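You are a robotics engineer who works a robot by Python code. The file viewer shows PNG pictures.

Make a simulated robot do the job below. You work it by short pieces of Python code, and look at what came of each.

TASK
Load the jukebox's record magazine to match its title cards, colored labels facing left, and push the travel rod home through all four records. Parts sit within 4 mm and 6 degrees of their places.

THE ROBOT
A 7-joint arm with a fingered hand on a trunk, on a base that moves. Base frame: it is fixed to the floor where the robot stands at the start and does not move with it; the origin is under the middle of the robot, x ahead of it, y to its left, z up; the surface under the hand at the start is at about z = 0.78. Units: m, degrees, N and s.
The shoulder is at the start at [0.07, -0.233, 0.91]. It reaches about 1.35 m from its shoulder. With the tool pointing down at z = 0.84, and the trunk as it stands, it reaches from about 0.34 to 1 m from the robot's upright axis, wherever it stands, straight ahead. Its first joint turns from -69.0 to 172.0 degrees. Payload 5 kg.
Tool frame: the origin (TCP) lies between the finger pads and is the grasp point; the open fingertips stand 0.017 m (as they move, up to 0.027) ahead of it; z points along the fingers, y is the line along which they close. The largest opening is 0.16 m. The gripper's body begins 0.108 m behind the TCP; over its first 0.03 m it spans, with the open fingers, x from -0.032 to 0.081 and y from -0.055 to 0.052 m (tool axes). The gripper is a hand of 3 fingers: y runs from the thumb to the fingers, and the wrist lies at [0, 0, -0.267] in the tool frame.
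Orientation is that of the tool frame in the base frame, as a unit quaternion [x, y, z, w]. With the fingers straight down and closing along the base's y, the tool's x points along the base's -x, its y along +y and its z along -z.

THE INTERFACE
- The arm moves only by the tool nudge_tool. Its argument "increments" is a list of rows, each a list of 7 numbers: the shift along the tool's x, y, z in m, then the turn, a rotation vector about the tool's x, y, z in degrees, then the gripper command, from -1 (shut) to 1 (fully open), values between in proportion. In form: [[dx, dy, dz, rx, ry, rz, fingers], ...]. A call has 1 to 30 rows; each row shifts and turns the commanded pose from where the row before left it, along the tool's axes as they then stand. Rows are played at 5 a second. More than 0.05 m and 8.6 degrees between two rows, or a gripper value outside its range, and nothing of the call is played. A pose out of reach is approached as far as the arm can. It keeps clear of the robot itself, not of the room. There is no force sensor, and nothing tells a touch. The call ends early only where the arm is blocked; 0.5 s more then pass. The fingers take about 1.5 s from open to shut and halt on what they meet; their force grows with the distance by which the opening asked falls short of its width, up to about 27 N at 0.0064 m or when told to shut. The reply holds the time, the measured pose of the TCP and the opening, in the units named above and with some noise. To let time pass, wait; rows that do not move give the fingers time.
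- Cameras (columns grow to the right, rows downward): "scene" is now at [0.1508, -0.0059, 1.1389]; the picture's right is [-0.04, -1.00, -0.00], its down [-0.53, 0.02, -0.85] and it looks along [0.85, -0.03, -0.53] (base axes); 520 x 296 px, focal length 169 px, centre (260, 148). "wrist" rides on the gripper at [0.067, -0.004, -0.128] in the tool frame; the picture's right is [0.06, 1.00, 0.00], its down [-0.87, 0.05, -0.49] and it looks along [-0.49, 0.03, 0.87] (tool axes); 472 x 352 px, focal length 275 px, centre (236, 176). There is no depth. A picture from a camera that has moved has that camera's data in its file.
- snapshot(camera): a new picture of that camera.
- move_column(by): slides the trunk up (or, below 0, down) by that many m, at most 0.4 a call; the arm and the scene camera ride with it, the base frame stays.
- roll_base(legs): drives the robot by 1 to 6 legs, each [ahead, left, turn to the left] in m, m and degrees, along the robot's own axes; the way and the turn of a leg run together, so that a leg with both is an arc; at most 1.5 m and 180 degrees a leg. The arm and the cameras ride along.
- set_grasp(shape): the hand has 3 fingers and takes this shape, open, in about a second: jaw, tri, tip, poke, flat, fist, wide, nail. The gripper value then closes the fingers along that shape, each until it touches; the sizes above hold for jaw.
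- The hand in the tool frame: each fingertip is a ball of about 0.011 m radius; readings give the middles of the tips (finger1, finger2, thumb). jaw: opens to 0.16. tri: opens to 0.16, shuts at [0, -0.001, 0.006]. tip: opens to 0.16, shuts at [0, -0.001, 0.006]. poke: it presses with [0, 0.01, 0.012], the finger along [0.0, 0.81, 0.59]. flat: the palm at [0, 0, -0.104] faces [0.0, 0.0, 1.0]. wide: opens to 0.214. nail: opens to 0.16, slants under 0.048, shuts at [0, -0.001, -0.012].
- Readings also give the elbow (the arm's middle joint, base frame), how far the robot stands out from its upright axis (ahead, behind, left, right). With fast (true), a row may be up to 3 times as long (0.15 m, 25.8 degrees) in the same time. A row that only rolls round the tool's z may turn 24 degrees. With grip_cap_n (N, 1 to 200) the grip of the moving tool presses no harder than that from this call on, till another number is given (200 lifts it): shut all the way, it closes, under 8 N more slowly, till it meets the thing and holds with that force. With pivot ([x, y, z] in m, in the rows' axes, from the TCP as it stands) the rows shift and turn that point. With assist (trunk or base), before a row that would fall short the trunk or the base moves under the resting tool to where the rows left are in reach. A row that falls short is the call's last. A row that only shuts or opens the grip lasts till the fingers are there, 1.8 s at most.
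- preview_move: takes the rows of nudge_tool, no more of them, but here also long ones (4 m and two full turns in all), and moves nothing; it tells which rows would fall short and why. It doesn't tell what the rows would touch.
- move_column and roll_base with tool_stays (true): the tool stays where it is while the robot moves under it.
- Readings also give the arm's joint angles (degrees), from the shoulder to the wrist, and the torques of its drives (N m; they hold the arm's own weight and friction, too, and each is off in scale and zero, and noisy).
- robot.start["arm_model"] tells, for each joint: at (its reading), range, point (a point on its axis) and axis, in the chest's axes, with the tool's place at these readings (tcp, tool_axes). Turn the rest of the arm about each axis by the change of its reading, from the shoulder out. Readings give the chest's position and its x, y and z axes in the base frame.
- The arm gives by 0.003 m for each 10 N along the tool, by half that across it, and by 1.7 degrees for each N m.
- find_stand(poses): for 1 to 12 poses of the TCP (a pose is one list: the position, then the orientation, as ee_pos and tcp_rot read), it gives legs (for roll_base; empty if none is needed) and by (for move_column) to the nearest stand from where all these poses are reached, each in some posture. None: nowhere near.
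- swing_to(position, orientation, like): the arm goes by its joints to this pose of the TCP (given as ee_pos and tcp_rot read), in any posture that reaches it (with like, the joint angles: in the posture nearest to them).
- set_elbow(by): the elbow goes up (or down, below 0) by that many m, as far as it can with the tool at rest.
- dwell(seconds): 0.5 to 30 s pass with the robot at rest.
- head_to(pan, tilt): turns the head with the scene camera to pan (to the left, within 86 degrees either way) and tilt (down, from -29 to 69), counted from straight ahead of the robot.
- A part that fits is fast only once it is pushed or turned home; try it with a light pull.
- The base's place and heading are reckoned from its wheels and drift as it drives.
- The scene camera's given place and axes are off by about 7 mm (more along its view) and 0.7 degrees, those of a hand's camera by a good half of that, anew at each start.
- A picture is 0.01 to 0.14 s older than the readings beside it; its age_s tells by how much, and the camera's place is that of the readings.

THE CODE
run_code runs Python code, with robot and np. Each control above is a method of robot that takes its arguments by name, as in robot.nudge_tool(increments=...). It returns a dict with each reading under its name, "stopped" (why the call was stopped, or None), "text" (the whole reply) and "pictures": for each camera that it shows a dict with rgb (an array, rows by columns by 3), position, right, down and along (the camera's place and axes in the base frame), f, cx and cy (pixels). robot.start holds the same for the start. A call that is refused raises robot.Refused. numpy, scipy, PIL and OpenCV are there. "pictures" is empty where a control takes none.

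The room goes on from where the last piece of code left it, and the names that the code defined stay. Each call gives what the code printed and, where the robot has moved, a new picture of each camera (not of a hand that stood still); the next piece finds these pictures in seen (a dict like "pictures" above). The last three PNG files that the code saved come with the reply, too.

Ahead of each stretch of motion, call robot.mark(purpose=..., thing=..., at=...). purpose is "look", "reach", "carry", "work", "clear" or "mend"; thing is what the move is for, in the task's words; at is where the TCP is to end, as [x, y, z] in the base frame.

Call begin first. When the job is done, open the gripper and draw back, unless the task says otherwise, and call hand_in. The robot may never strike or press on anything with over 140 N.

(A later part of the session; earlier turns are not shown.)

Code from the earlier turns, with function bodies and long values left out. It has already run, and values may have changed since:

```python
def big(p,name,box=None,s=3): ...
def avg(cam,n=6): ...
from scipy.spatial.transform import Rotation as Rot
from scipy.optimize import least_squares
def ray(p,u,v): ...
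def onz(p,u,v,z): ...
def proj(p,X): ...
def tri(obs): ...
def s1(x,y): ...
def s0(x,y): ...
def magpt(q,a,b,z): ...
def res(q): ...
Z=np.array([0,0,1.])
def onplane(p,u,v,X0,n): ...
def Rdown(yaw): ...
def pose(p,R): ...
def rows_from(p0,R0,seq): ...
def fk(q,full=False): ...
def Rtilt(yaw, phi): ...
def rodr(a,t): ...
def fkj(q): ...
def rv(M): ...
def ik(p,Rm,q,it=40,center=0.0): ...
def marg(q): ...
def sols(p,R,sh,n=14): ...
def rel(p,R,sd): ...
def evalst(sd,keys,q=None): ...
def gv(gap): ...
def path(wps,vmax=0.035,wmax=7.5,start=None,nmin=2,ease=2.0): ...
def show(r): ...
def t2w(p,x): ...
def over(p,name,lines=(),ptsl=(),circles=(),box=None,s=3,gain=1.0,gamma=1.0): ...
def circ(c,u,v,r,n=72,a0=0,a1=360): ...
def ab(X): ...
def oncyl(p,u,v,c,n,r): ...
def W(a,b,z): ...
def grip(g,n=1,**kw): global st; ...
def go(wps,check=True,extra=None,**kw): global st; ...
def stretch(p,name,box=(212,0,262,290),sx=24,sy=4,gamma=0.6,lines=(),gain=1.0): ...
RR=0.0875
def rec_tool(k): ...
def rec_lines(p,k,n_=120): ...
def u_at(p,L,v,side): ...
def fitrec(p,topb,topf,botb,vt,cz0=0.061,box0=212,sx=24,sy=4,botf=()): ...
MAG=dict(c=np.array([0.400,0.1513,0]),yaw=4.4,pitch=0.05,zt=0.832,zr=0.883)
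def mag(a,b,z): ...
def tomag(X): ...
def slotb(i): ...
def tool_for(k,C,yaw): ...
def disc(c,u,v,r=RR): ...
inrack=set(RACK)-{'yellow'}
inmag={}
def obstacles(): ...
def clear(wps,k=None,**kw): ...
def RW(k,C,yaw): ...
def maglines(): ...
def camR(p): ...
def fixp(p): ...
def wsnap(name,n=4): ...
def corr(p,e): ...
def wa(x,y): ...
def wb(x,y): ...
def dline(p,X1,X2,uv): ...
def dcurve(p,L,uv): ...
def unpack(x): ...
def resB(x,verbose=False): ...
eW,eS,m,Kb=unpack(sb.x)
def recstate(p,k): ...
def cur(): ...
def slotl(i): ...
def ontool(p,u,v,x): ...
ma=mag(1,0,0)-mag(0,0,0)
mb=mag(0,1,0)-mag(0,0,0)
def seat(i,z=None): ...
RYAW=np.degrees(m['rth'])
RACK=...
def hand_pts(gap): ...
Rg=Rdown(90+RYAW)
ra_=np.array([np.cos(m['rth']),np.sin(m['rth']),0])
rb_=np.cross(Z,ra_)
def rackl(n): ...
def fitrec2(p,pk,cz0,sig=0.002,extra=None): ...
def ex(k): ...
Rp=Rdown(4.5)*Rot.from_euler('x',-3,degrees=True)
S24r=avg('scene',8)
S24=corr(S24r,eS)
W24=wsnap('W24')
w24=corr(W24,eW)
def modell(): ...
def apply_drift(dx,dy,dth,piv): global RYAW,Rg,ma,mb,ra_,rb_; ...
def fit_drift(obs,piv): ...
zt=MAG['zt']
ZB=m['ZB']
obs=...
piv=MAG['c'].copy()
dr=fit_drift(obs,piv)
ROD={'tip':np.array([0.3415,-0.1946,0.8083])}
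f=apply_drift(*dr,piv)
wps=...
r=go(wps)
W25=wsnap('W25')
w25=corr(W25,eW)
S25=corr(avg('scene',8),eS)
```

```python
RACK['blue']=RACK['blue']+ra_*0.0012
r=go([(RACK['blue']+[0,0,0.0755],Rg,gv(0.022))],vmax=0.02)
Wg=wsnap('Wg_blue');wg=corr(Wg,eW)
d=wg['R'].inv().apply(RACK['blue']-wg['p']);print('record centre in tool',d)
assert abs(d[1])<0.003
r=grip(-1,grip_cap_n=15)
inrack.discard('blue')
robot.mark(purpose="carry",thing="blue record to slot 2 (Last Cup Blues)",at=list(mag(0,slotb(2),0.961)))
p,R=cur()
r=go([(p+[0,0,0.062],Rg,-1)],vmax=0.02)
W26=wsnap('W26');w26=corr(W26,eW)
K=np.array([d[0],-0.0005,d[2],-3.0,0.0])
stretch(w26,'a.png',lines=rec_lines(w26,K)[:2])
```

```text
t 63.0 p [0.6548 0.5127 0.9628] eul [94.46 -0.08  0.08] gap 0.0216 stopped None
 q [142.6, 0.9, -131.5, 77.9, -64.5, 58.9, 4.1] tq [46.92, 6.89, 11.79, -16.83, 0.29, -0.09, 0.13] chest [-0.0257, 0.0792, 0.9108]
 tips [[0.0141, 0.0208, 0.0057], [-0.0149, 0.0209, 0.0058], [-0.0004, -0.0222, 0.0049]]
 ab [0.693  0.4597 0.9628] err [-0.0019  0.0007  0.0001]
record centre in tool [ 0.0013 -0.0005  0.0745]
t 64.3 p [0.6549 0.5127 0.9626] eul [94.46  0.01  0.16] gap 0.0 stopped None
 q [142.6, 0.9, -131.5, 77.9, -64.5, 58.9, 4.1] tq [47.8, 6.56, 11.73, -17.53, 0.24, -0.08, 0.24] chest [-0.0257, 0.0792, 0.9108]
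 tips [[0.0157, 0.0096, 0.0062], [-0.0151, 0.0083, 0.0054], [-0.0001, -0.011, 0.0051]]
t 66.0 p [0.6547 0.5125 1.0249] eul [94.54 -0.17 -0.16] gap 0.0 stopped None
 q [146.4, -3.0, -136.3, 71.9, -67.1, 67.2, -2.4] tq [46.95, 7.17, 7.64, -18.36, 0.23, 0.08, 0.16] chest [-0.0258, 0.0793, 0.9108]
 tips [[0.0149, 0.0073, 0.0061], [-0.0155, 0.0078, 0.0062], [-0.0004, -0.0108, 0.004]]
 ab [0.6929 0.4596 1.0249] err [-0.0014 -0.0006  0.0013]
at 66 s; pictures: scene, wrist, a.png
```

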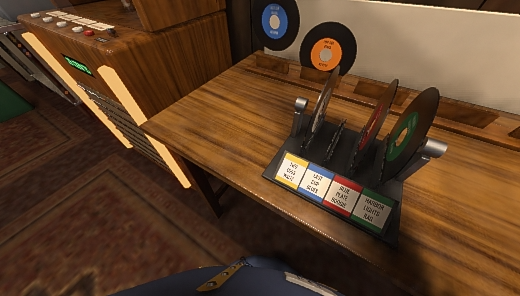

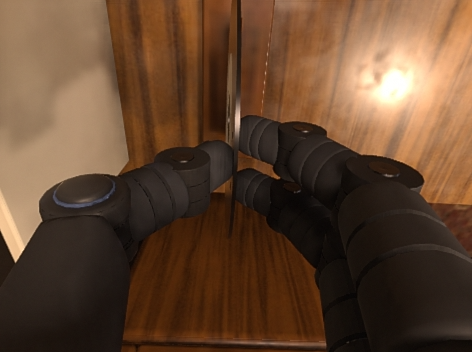

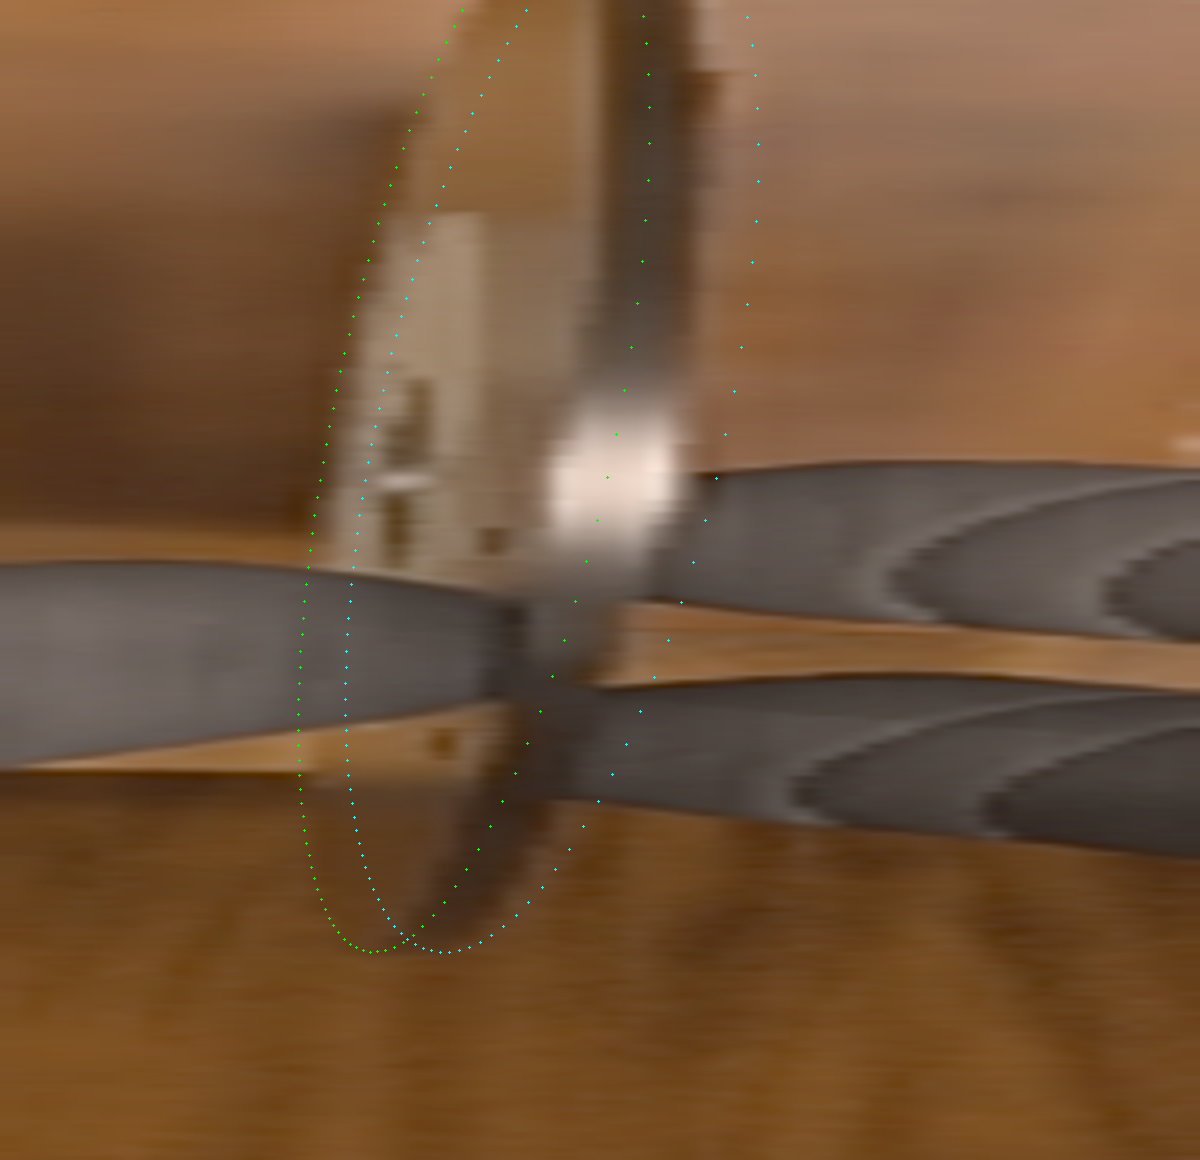

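```python
K=fitrec(w26,[(603,40),(603,200),(585,350),(550,490),(490,770),(440,870)],[(695,40),(700,200),(692,350),(675,490),(620,650),(550,830)],[(470,15),(425,130),(365,300),(335,470),(315,760)],952,cz0=0.0745)
K2=K.copy();K2[3]-=0.3
wps=[RW(K2,[0.60,0.475,0.975],78),RW(K2,mag(0.17,0.2,1.015),45),RW(K2,mag(0.155,0.07,1.03),13),RW(K2,mag(0.10,slotb(2),1.015),MAG['yaw']),RW(K2,mag(0.02,slotb(2),0.968),MAG['yaw']),RW(K2,mag(0,slotb(2),0.944),MAG['yaw'])]
clear(wps,K2)
print(robot.preview_move(increments=path(wps)[1])['text'])
```

```text
rec [ 0.0002 -0.0011  0.0749 -2.5249 -0.264 ] [-0.1 -0.2 -0.1  0.3 -0.3  0.   0.4  0.3 -0.  -0.4  0.1  0.1 -0.3 -0.3  0.3  0.2 -0.1  0.3  0.2]
rows 19 {('rec', 'orange'): (np.float64(0.024), 0), ('rec', 'stands'): (np.float64(0.03), 0), ('rec', 'walls'): (np.float64(0.025), 18)}
every row is in reach
fingertips at the last pose, as now bent (base frame): [[0.386, 0.18, 1.015], [0.416, 0.182, 1.015], [0.402, 0.162, 1.016]]
at 66 s; pictures: scene, wrist
```

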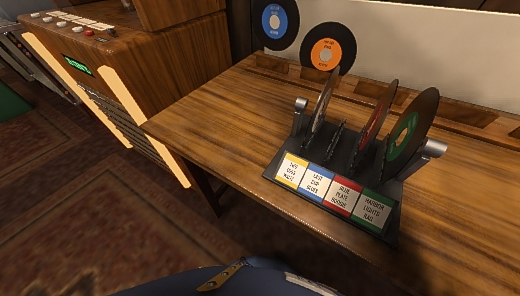

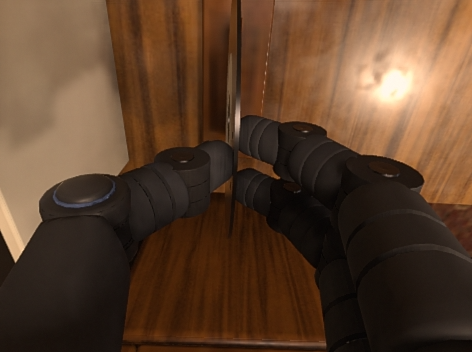

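```python
r=go(wps)
W27=wsnap('W27');w27=corr(W27,eW);S27r=avg('scene');S27=corr(S27r,eS)
K=K2
recstate(w27,K);print(slotb(2))
stretch(w27,'a.png',lines=rec_lines(w27,K)[:2]+slotl(2))
over(w27,'b.png',gamma=0.7,lines=maglines())
over(S27,'c.png',box=(280,20,450,200),s=7,gamma=0.7,lines=rec_lines(w27,K)[:1]+slotl(2))
```

```text
t 70.4 p [0.4    0.1725 1.0196] eul [4.35 0.22 2.74] gap 0.0 stopped None
 q [162.7, 37.4, -108.8, 128.9, -70.4, 59.8, 118.0] tq [20.59, -11.53, 11.63, -17.68, 0.41, -0.01, 0.07] chest [-0.0253, 0.0782, 0.9097]
 tips [[0.0149, 0.0073, 0.0061], [-0.0155, 0.0078, 0.0062], [-0.0004, -0.0108, 0.004]]
 ab [0.4123 0.1406 1.0196] err [-0.0027  0.0007  0.0007]
centre [0.0008 0.0259 0.945 ] bottom [0.0007 0.0258 0.8575] top [0.0009 0.0259 1.0325] yaw -0.15 lean -0.04
0.025224422692372128
at 70 s; pictures: scene, wrist, a.png, b.png, c.png
```

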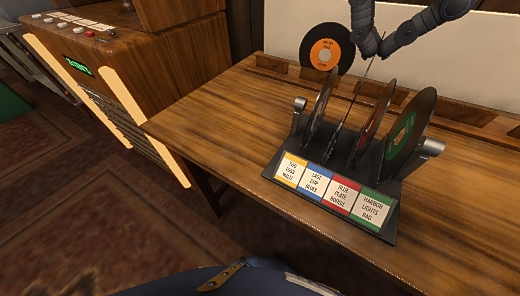

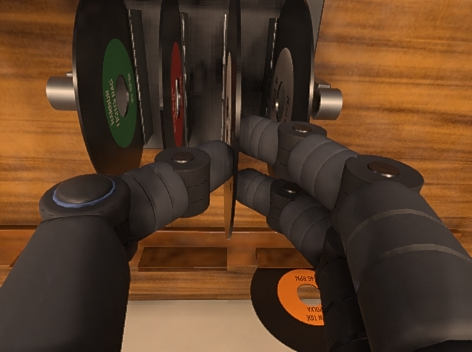

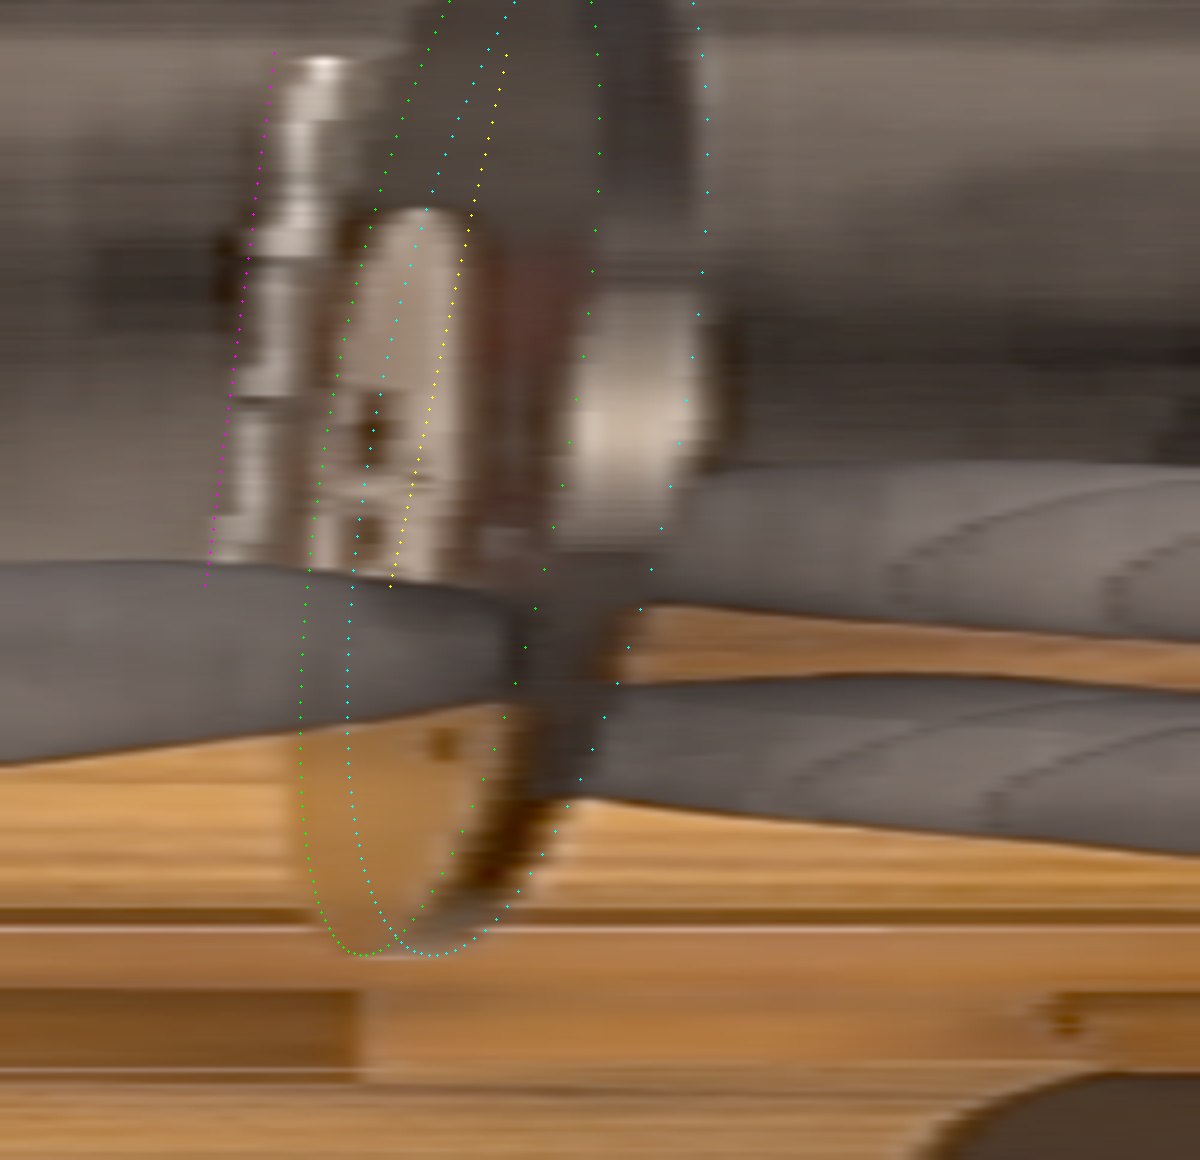

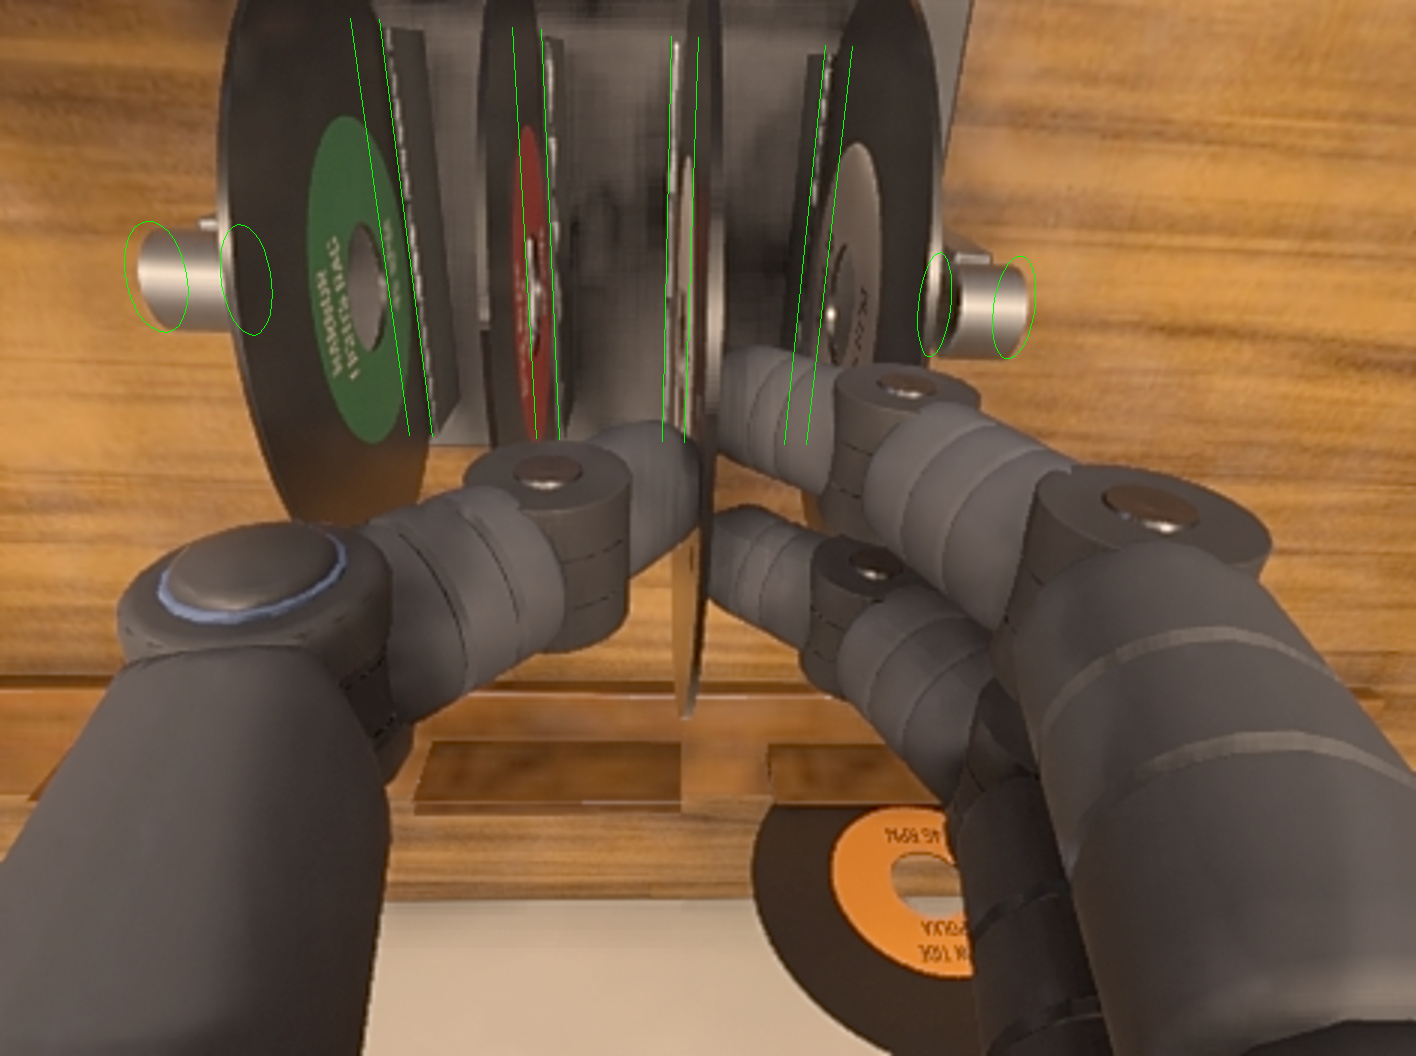

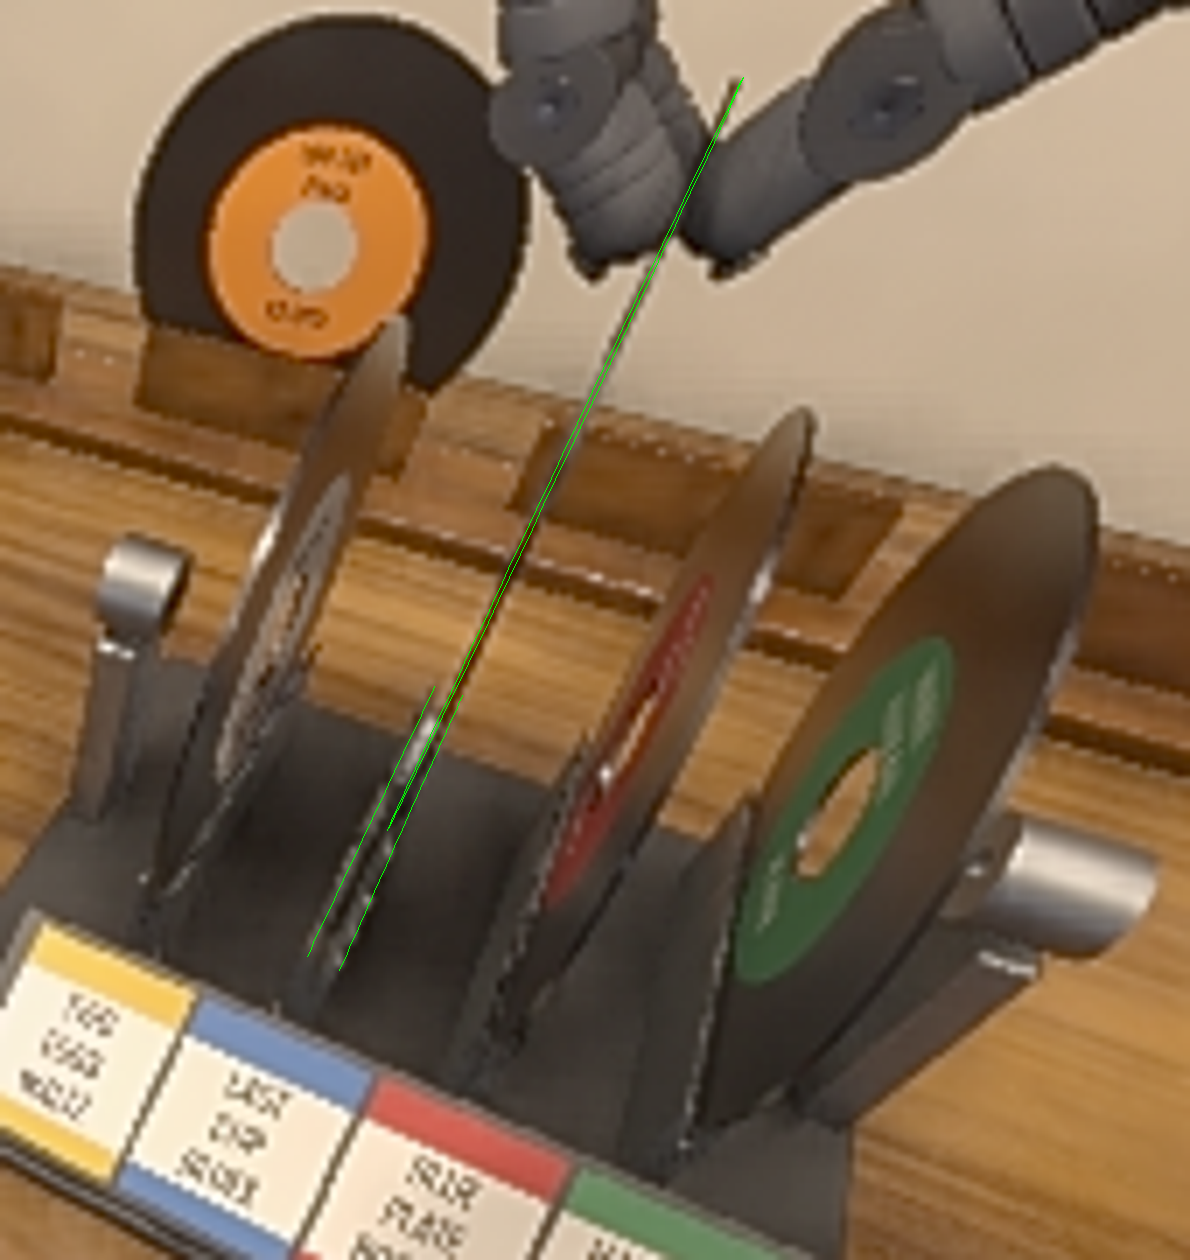

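```python
K[3]=-3.15
MAG['c']=MAG['c']+mb*0.0016+ma*0.0015
r=go([RW(K,mag(0,slotb(2),0.932),MAG['yaw'])],vmax=0.007,ease=1.0)
W28=wsnap('W28');w28=corr(W28,eW);S28=corr(avg('scene'),eS)
recstate(w28,K);print(slotb(2))
stretch(w28,'a.png',lines=rec_lines(w28,K)[:2]+slotl(2))
over(S28,'c.png',box=(310,80,380,170),s=12,gamma=0.7)
```

```text
t 71.3 p [0.4014 0.1758 1.0076] eul [4.35 0.33 2.74] gap 0.0 stopped None
 q [162.0, 37.5, -108.9, 129.9, -69.0, 58.8, 119.5] tq [20.53, -10.36, 11.82, -16.47, 0.49, -0.03, 0.12] chest [-0.0261, 0.0759, 0.908]
 tips [[0.0149, 0.0073, 0.0061], [-0.0155, 0.0078, 0.0062], [-0.0004, -0.0108, 0.004]]
 ab [0.414  0.1438 1.0076] err [-0.0027  0.0023  0.0007]
centre [-0.0025  0.0262  0.9313] bottom [-0.0027  0.0257  0.8438] top [-0.0024  0.0267  1.0188] yaw -0.04 lean -0.32
0.025224422692372128
at 71 s; pictures: scene, wrist, a.png, c.png
```

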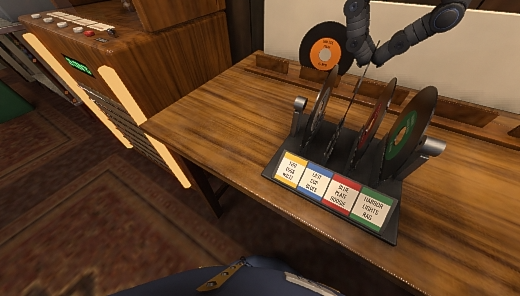

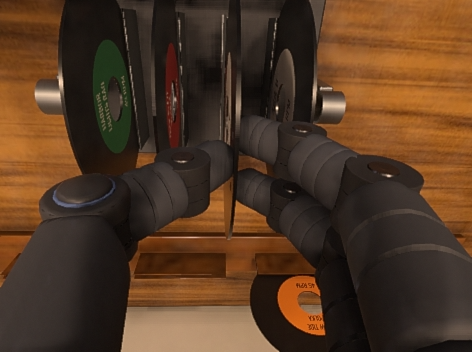

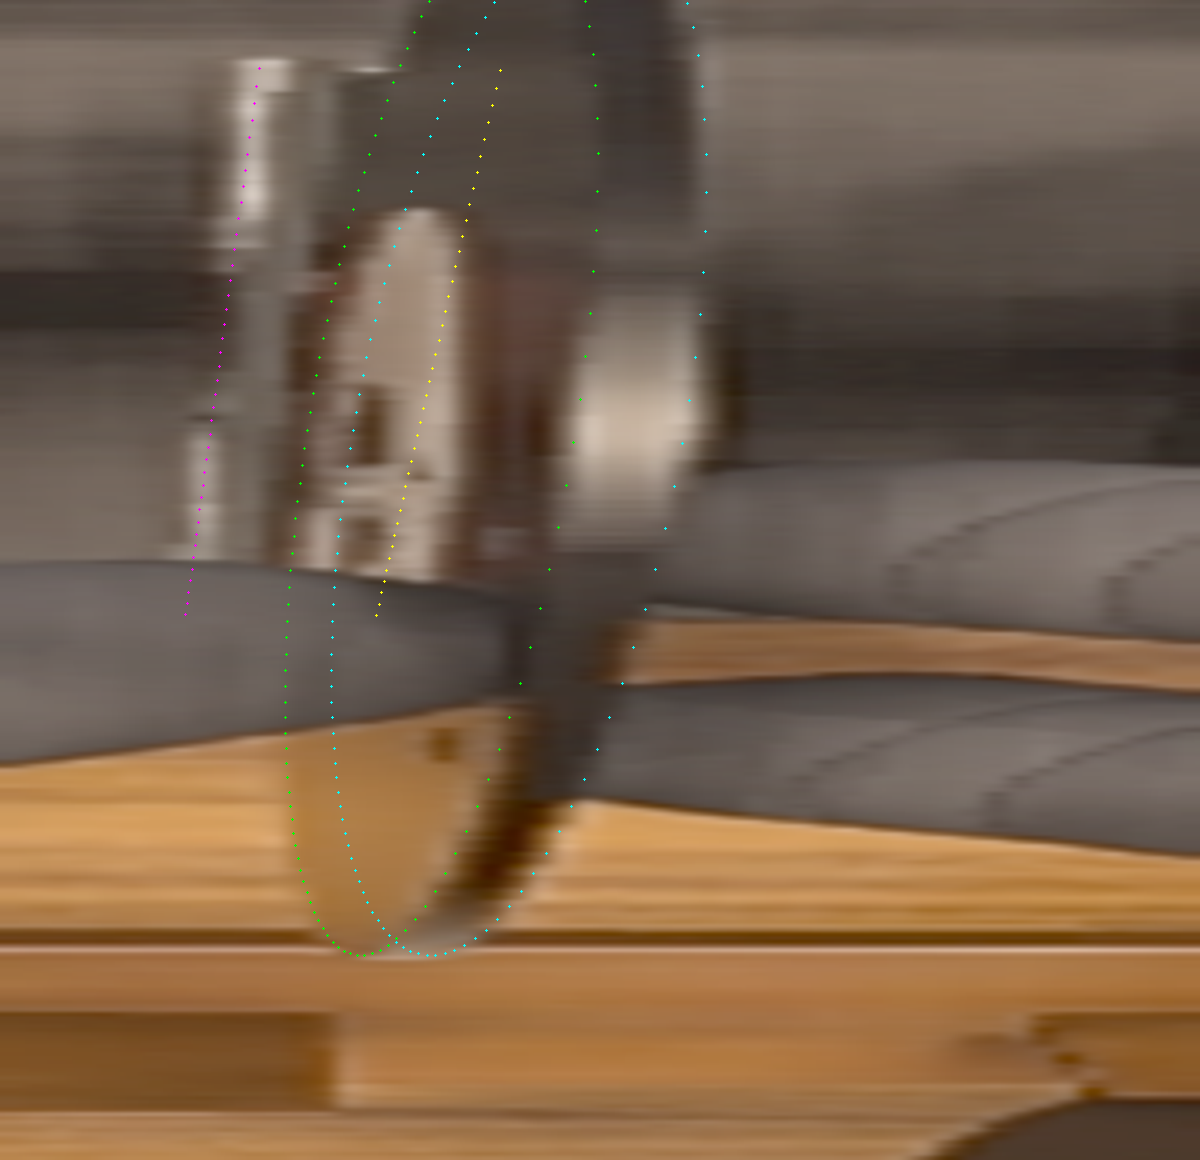

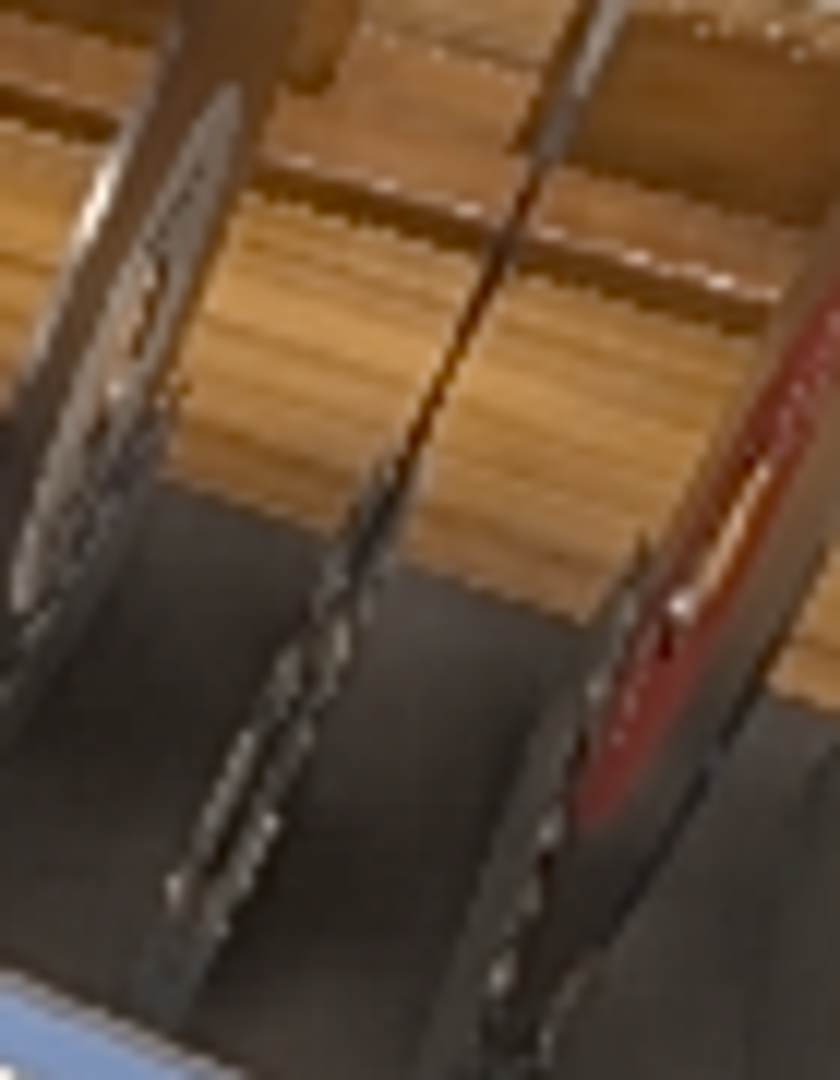

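```python
p,R=cur()
r=go([(p-[0,0,0.019],R,-1)],vmax=0.008,ease=1.0)
W29=wsnap('W29');w29=corr(W29,eW)
recstate(w29,K)
stretch(w29,'a.png',lines=rec_lines(w29,K)[:2]+slotl(2))
```

```text
t 72.6 p [0.4015 0.1743 0.9887] eul [4.23 0.46 3.08] gap 0.0 stopped None
 q [157.9, 38.7, -105.0, 131.5, -70.9, 56.6, 121.1] tq [21.99, -11.03, 12.42, -17.16, 0.56, 0.04, 0.11] chest [-0.0259, 0.0758, 0.9077]
 tips [[0.0149, 0.0073, 0.0061], [-0.0155, 0.0078, 0.0062], [-0.0004, -0.0108, 0.004]]
 ab [0.4139 0.1423 0.9887] err [-0.0001 -0.0003  0.0014]
centre [-0.0007  0.0259  0.9145] bottom [-0.001   0.0256  0.827 ] top [-0.0003  0.0262  1.002 ] yaw -0.1 lean -0.22
at 73 s; pictures: scene, wrist, a.png
```

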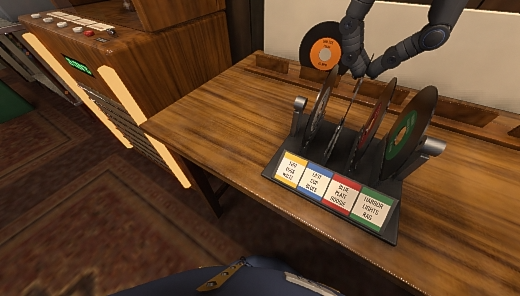

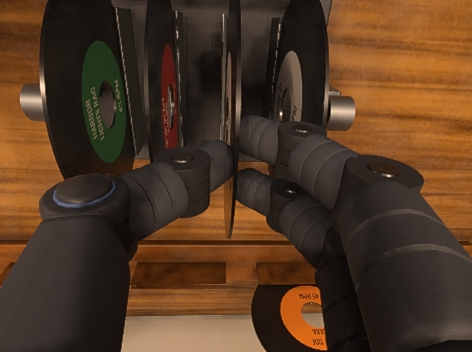

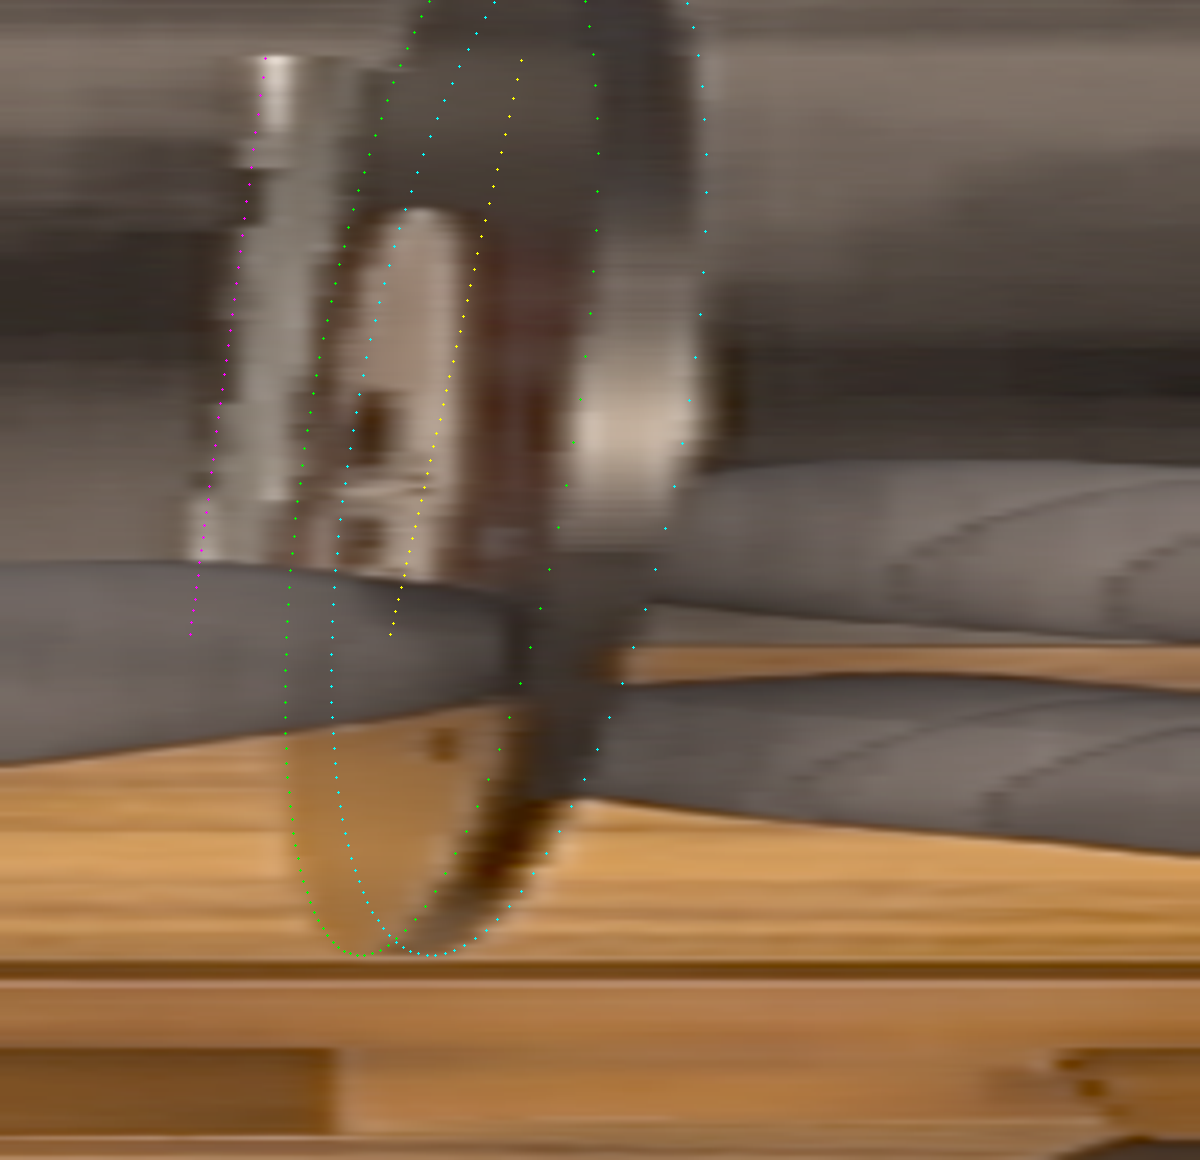

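```python
p,R=cur()
r=go([(p-[0,0,0.0275]-mb*0.0004,R,-1)],vmax=0.01,ease=1.0)
W30=wsnap('W30');w30=corr(W30,eW);recstate(w30,K)
stretch(w30,'a.png',lines=rec_lines(w30,K)[:2]+slotl(2))
robot.mark(purpose="clear",thing="blue record in slot 2",at=list(mag(0,slotb(2),1.03)))
r=grip(gv(0.013))
p,R=cur()
r=go([(p+[0,0,0.025],R,gv(0.013)),(p+[0,0,0.065],R,gv(0.025))],vmax=0.022)
inmag[2]='blue'
W31=wsnap('W31');w31=corr(W31,eW);S31=corr(avg('scene',8),eS)
over(w31,'b.png',gamma=0.7,lines=sum([seat(i) for i in inmag],[]))
over(S31,'c.png',box=(280,40,450,220),s=7,gamma=0.7,lines=sum([seat(i) for i in inmag],[]))
```

```text
t 73.7 p [0.4007 0.1746 0.9629] eul [4.23 0.33 2.74] gap 0.0 stopped None
 q [155.6, 39.3, -104.4, 134.1, -69.3, 53.9, 123.9] tq [22.76, -10.71, 11.62, -15.3, 0.22, 0.21, 0.06] chest [-0.0259, 0.0758, 0.9078]
 tips [[0.0149, 0.0073, 0.0061], [-0.015, 0.0096, 0.0055], [-0.0004, -0.0108, 0.004]]
 ab [0.4132 0.1426 0.9629] err [-0.0029  0.0006  0.0009]
centre [-0.0023  0.0246  0.8857] bottom [-0.0026  0.0241  0.7982] top [-0.0019  0.0252  0.9732] yaw -0.04 lean -0.37
t 74.8 p [0.4002 0.1722 0.9606] eul [4.23 0.33 2.74] gap 0.0119 stopped None
 q [155.9, 39.3, -104.9, 134.2, -68.8, 53.9, 124.0] tq [23.07, -10.1, 11.77, -16.21, 0.39, -0.03, 0.21] chest [-0.026, 0.0758, 0.9077]
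 tips [[0.0155, 0.017, 0.0069], [-0.015, 0.0174, 0.0076], [-0.0001, -0.0182, 0.0049]]
t 76.3 p [0.4011 0.1723 1.0253] eul [4.23 0.57 3.08] gap 0.0238 stopped None
 q [160.6, 37.9, -105.7, 128.2, -73.5, 59.7, 117.1] tq [21.94, -10.84, 11.56, -17.74, 0.38, 0.01, 0.25] chest [-0.0256, 0.076, 0.9107]
 tips [[0.0153, 0.0225, 0.0068], [-0.0147, 0.0232, 0.0065], [0.0, -0.024, 0.0044]]
 ab [0.4134 0.1403 1.0253] err [-0.001  -0.0009 -0.0004]
at 76 s; pictures: scene, wrist, a.png, b.png, c.png
```

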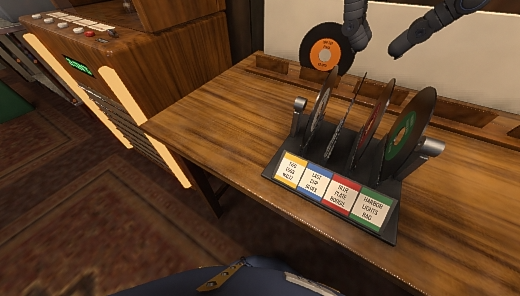

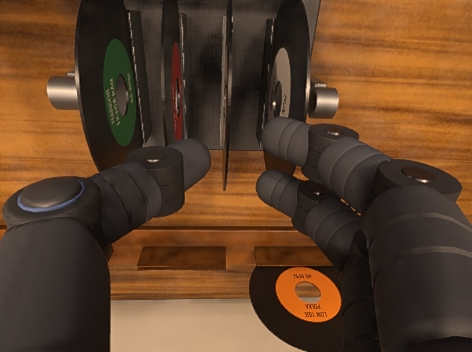

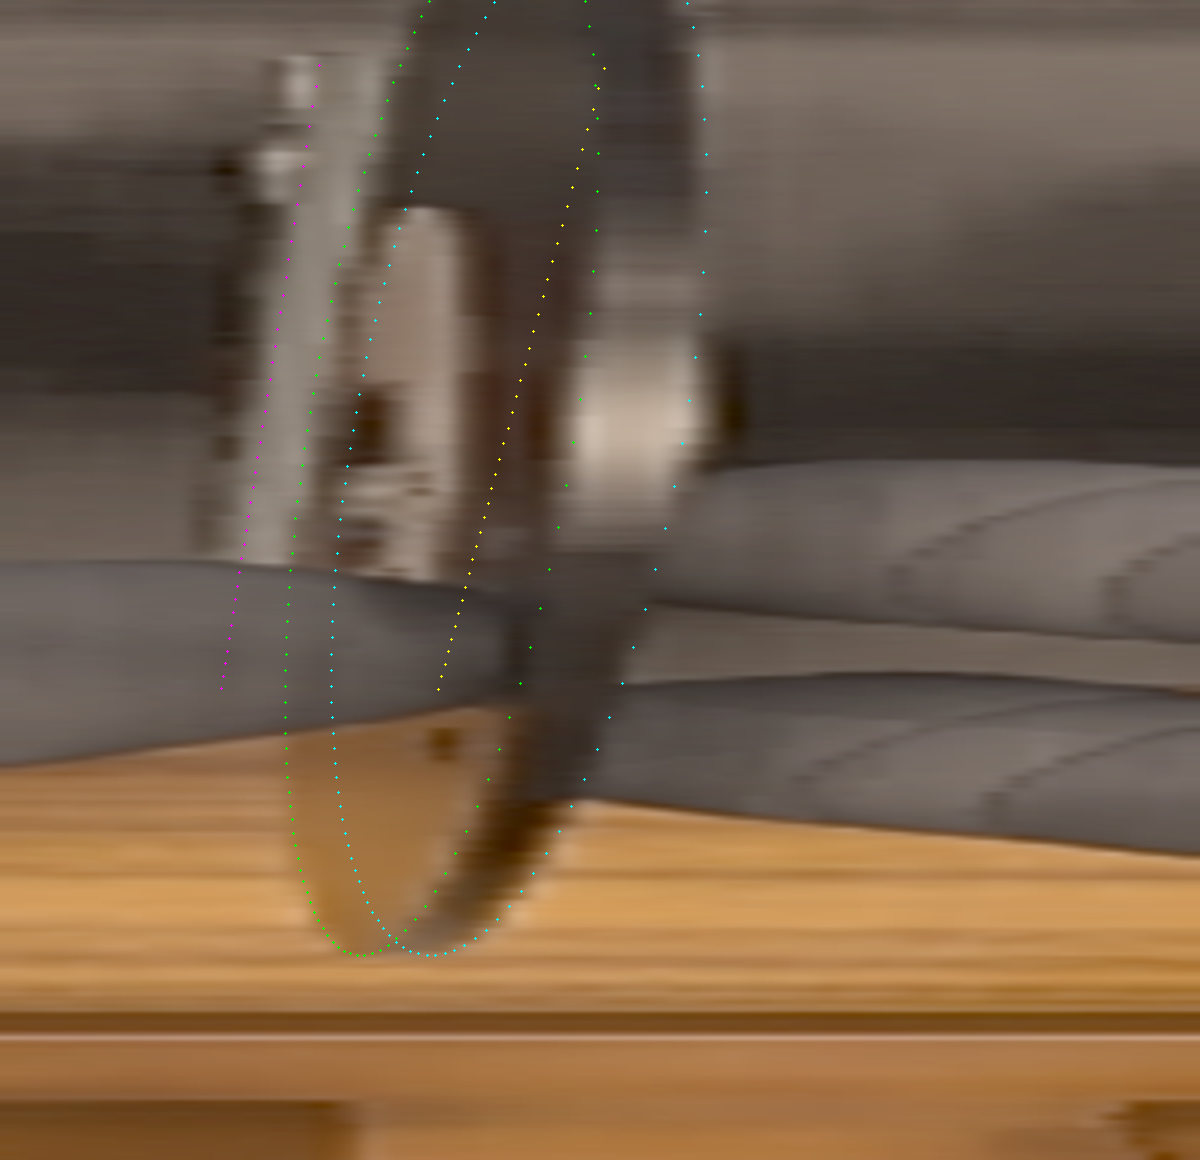

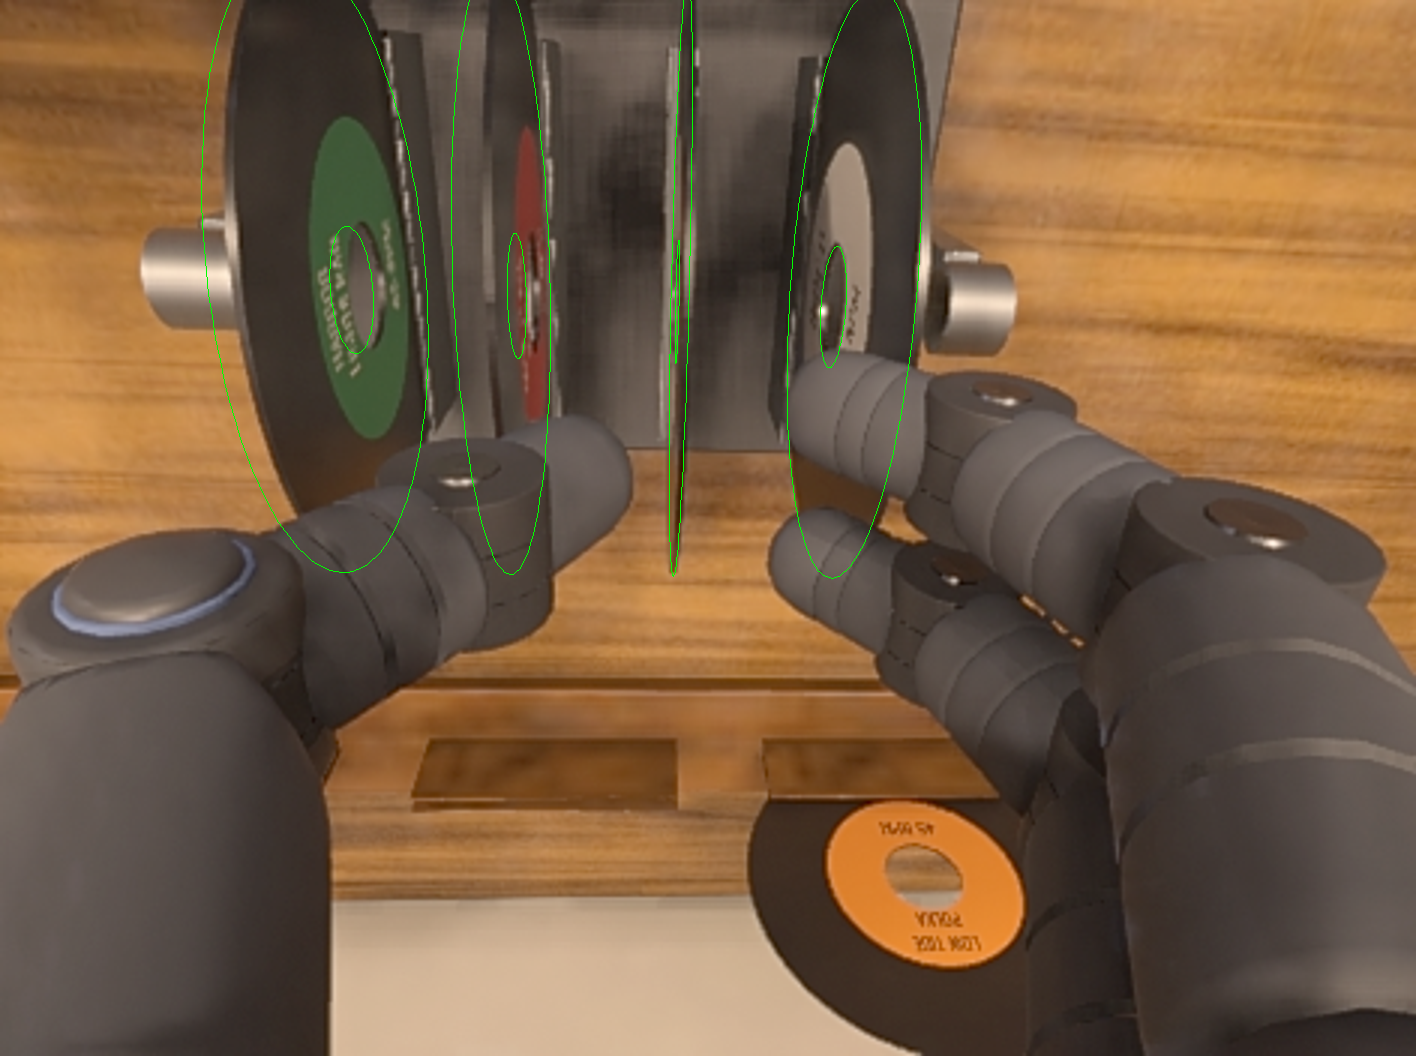

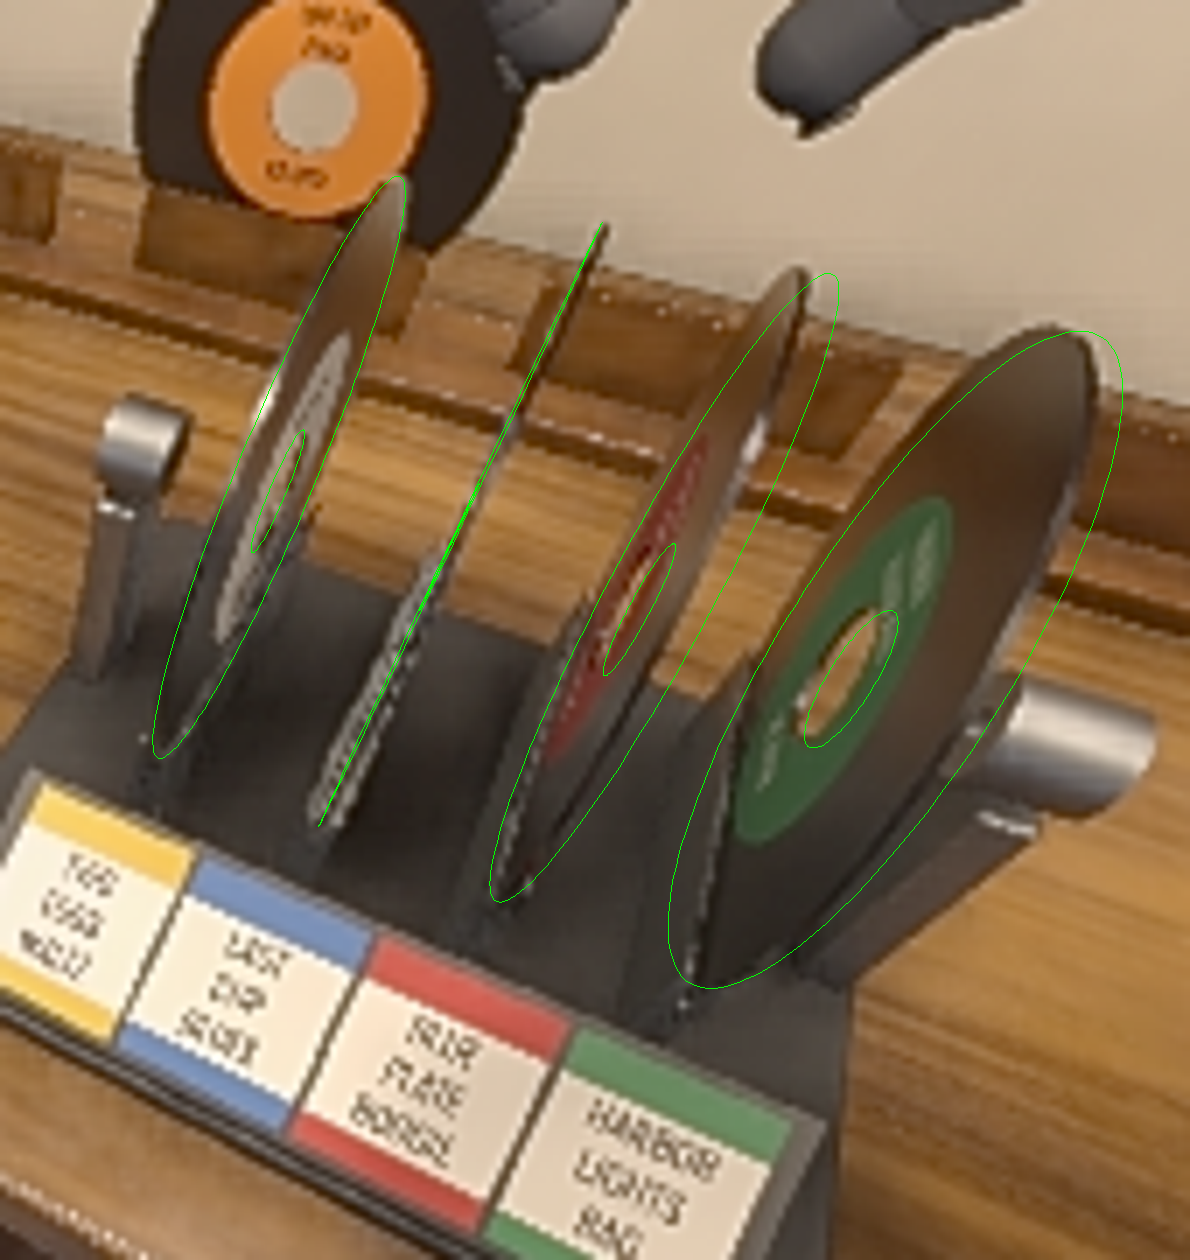

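```python
over(w31,'a.png',box=(40,0,200,180),s=7,gamma=0.6)
over(w31,'b.png',box=(190,0,350,200),s=7,gamma=0.6)
```

```text
at 76 s; pictures: a.png, b.png
```

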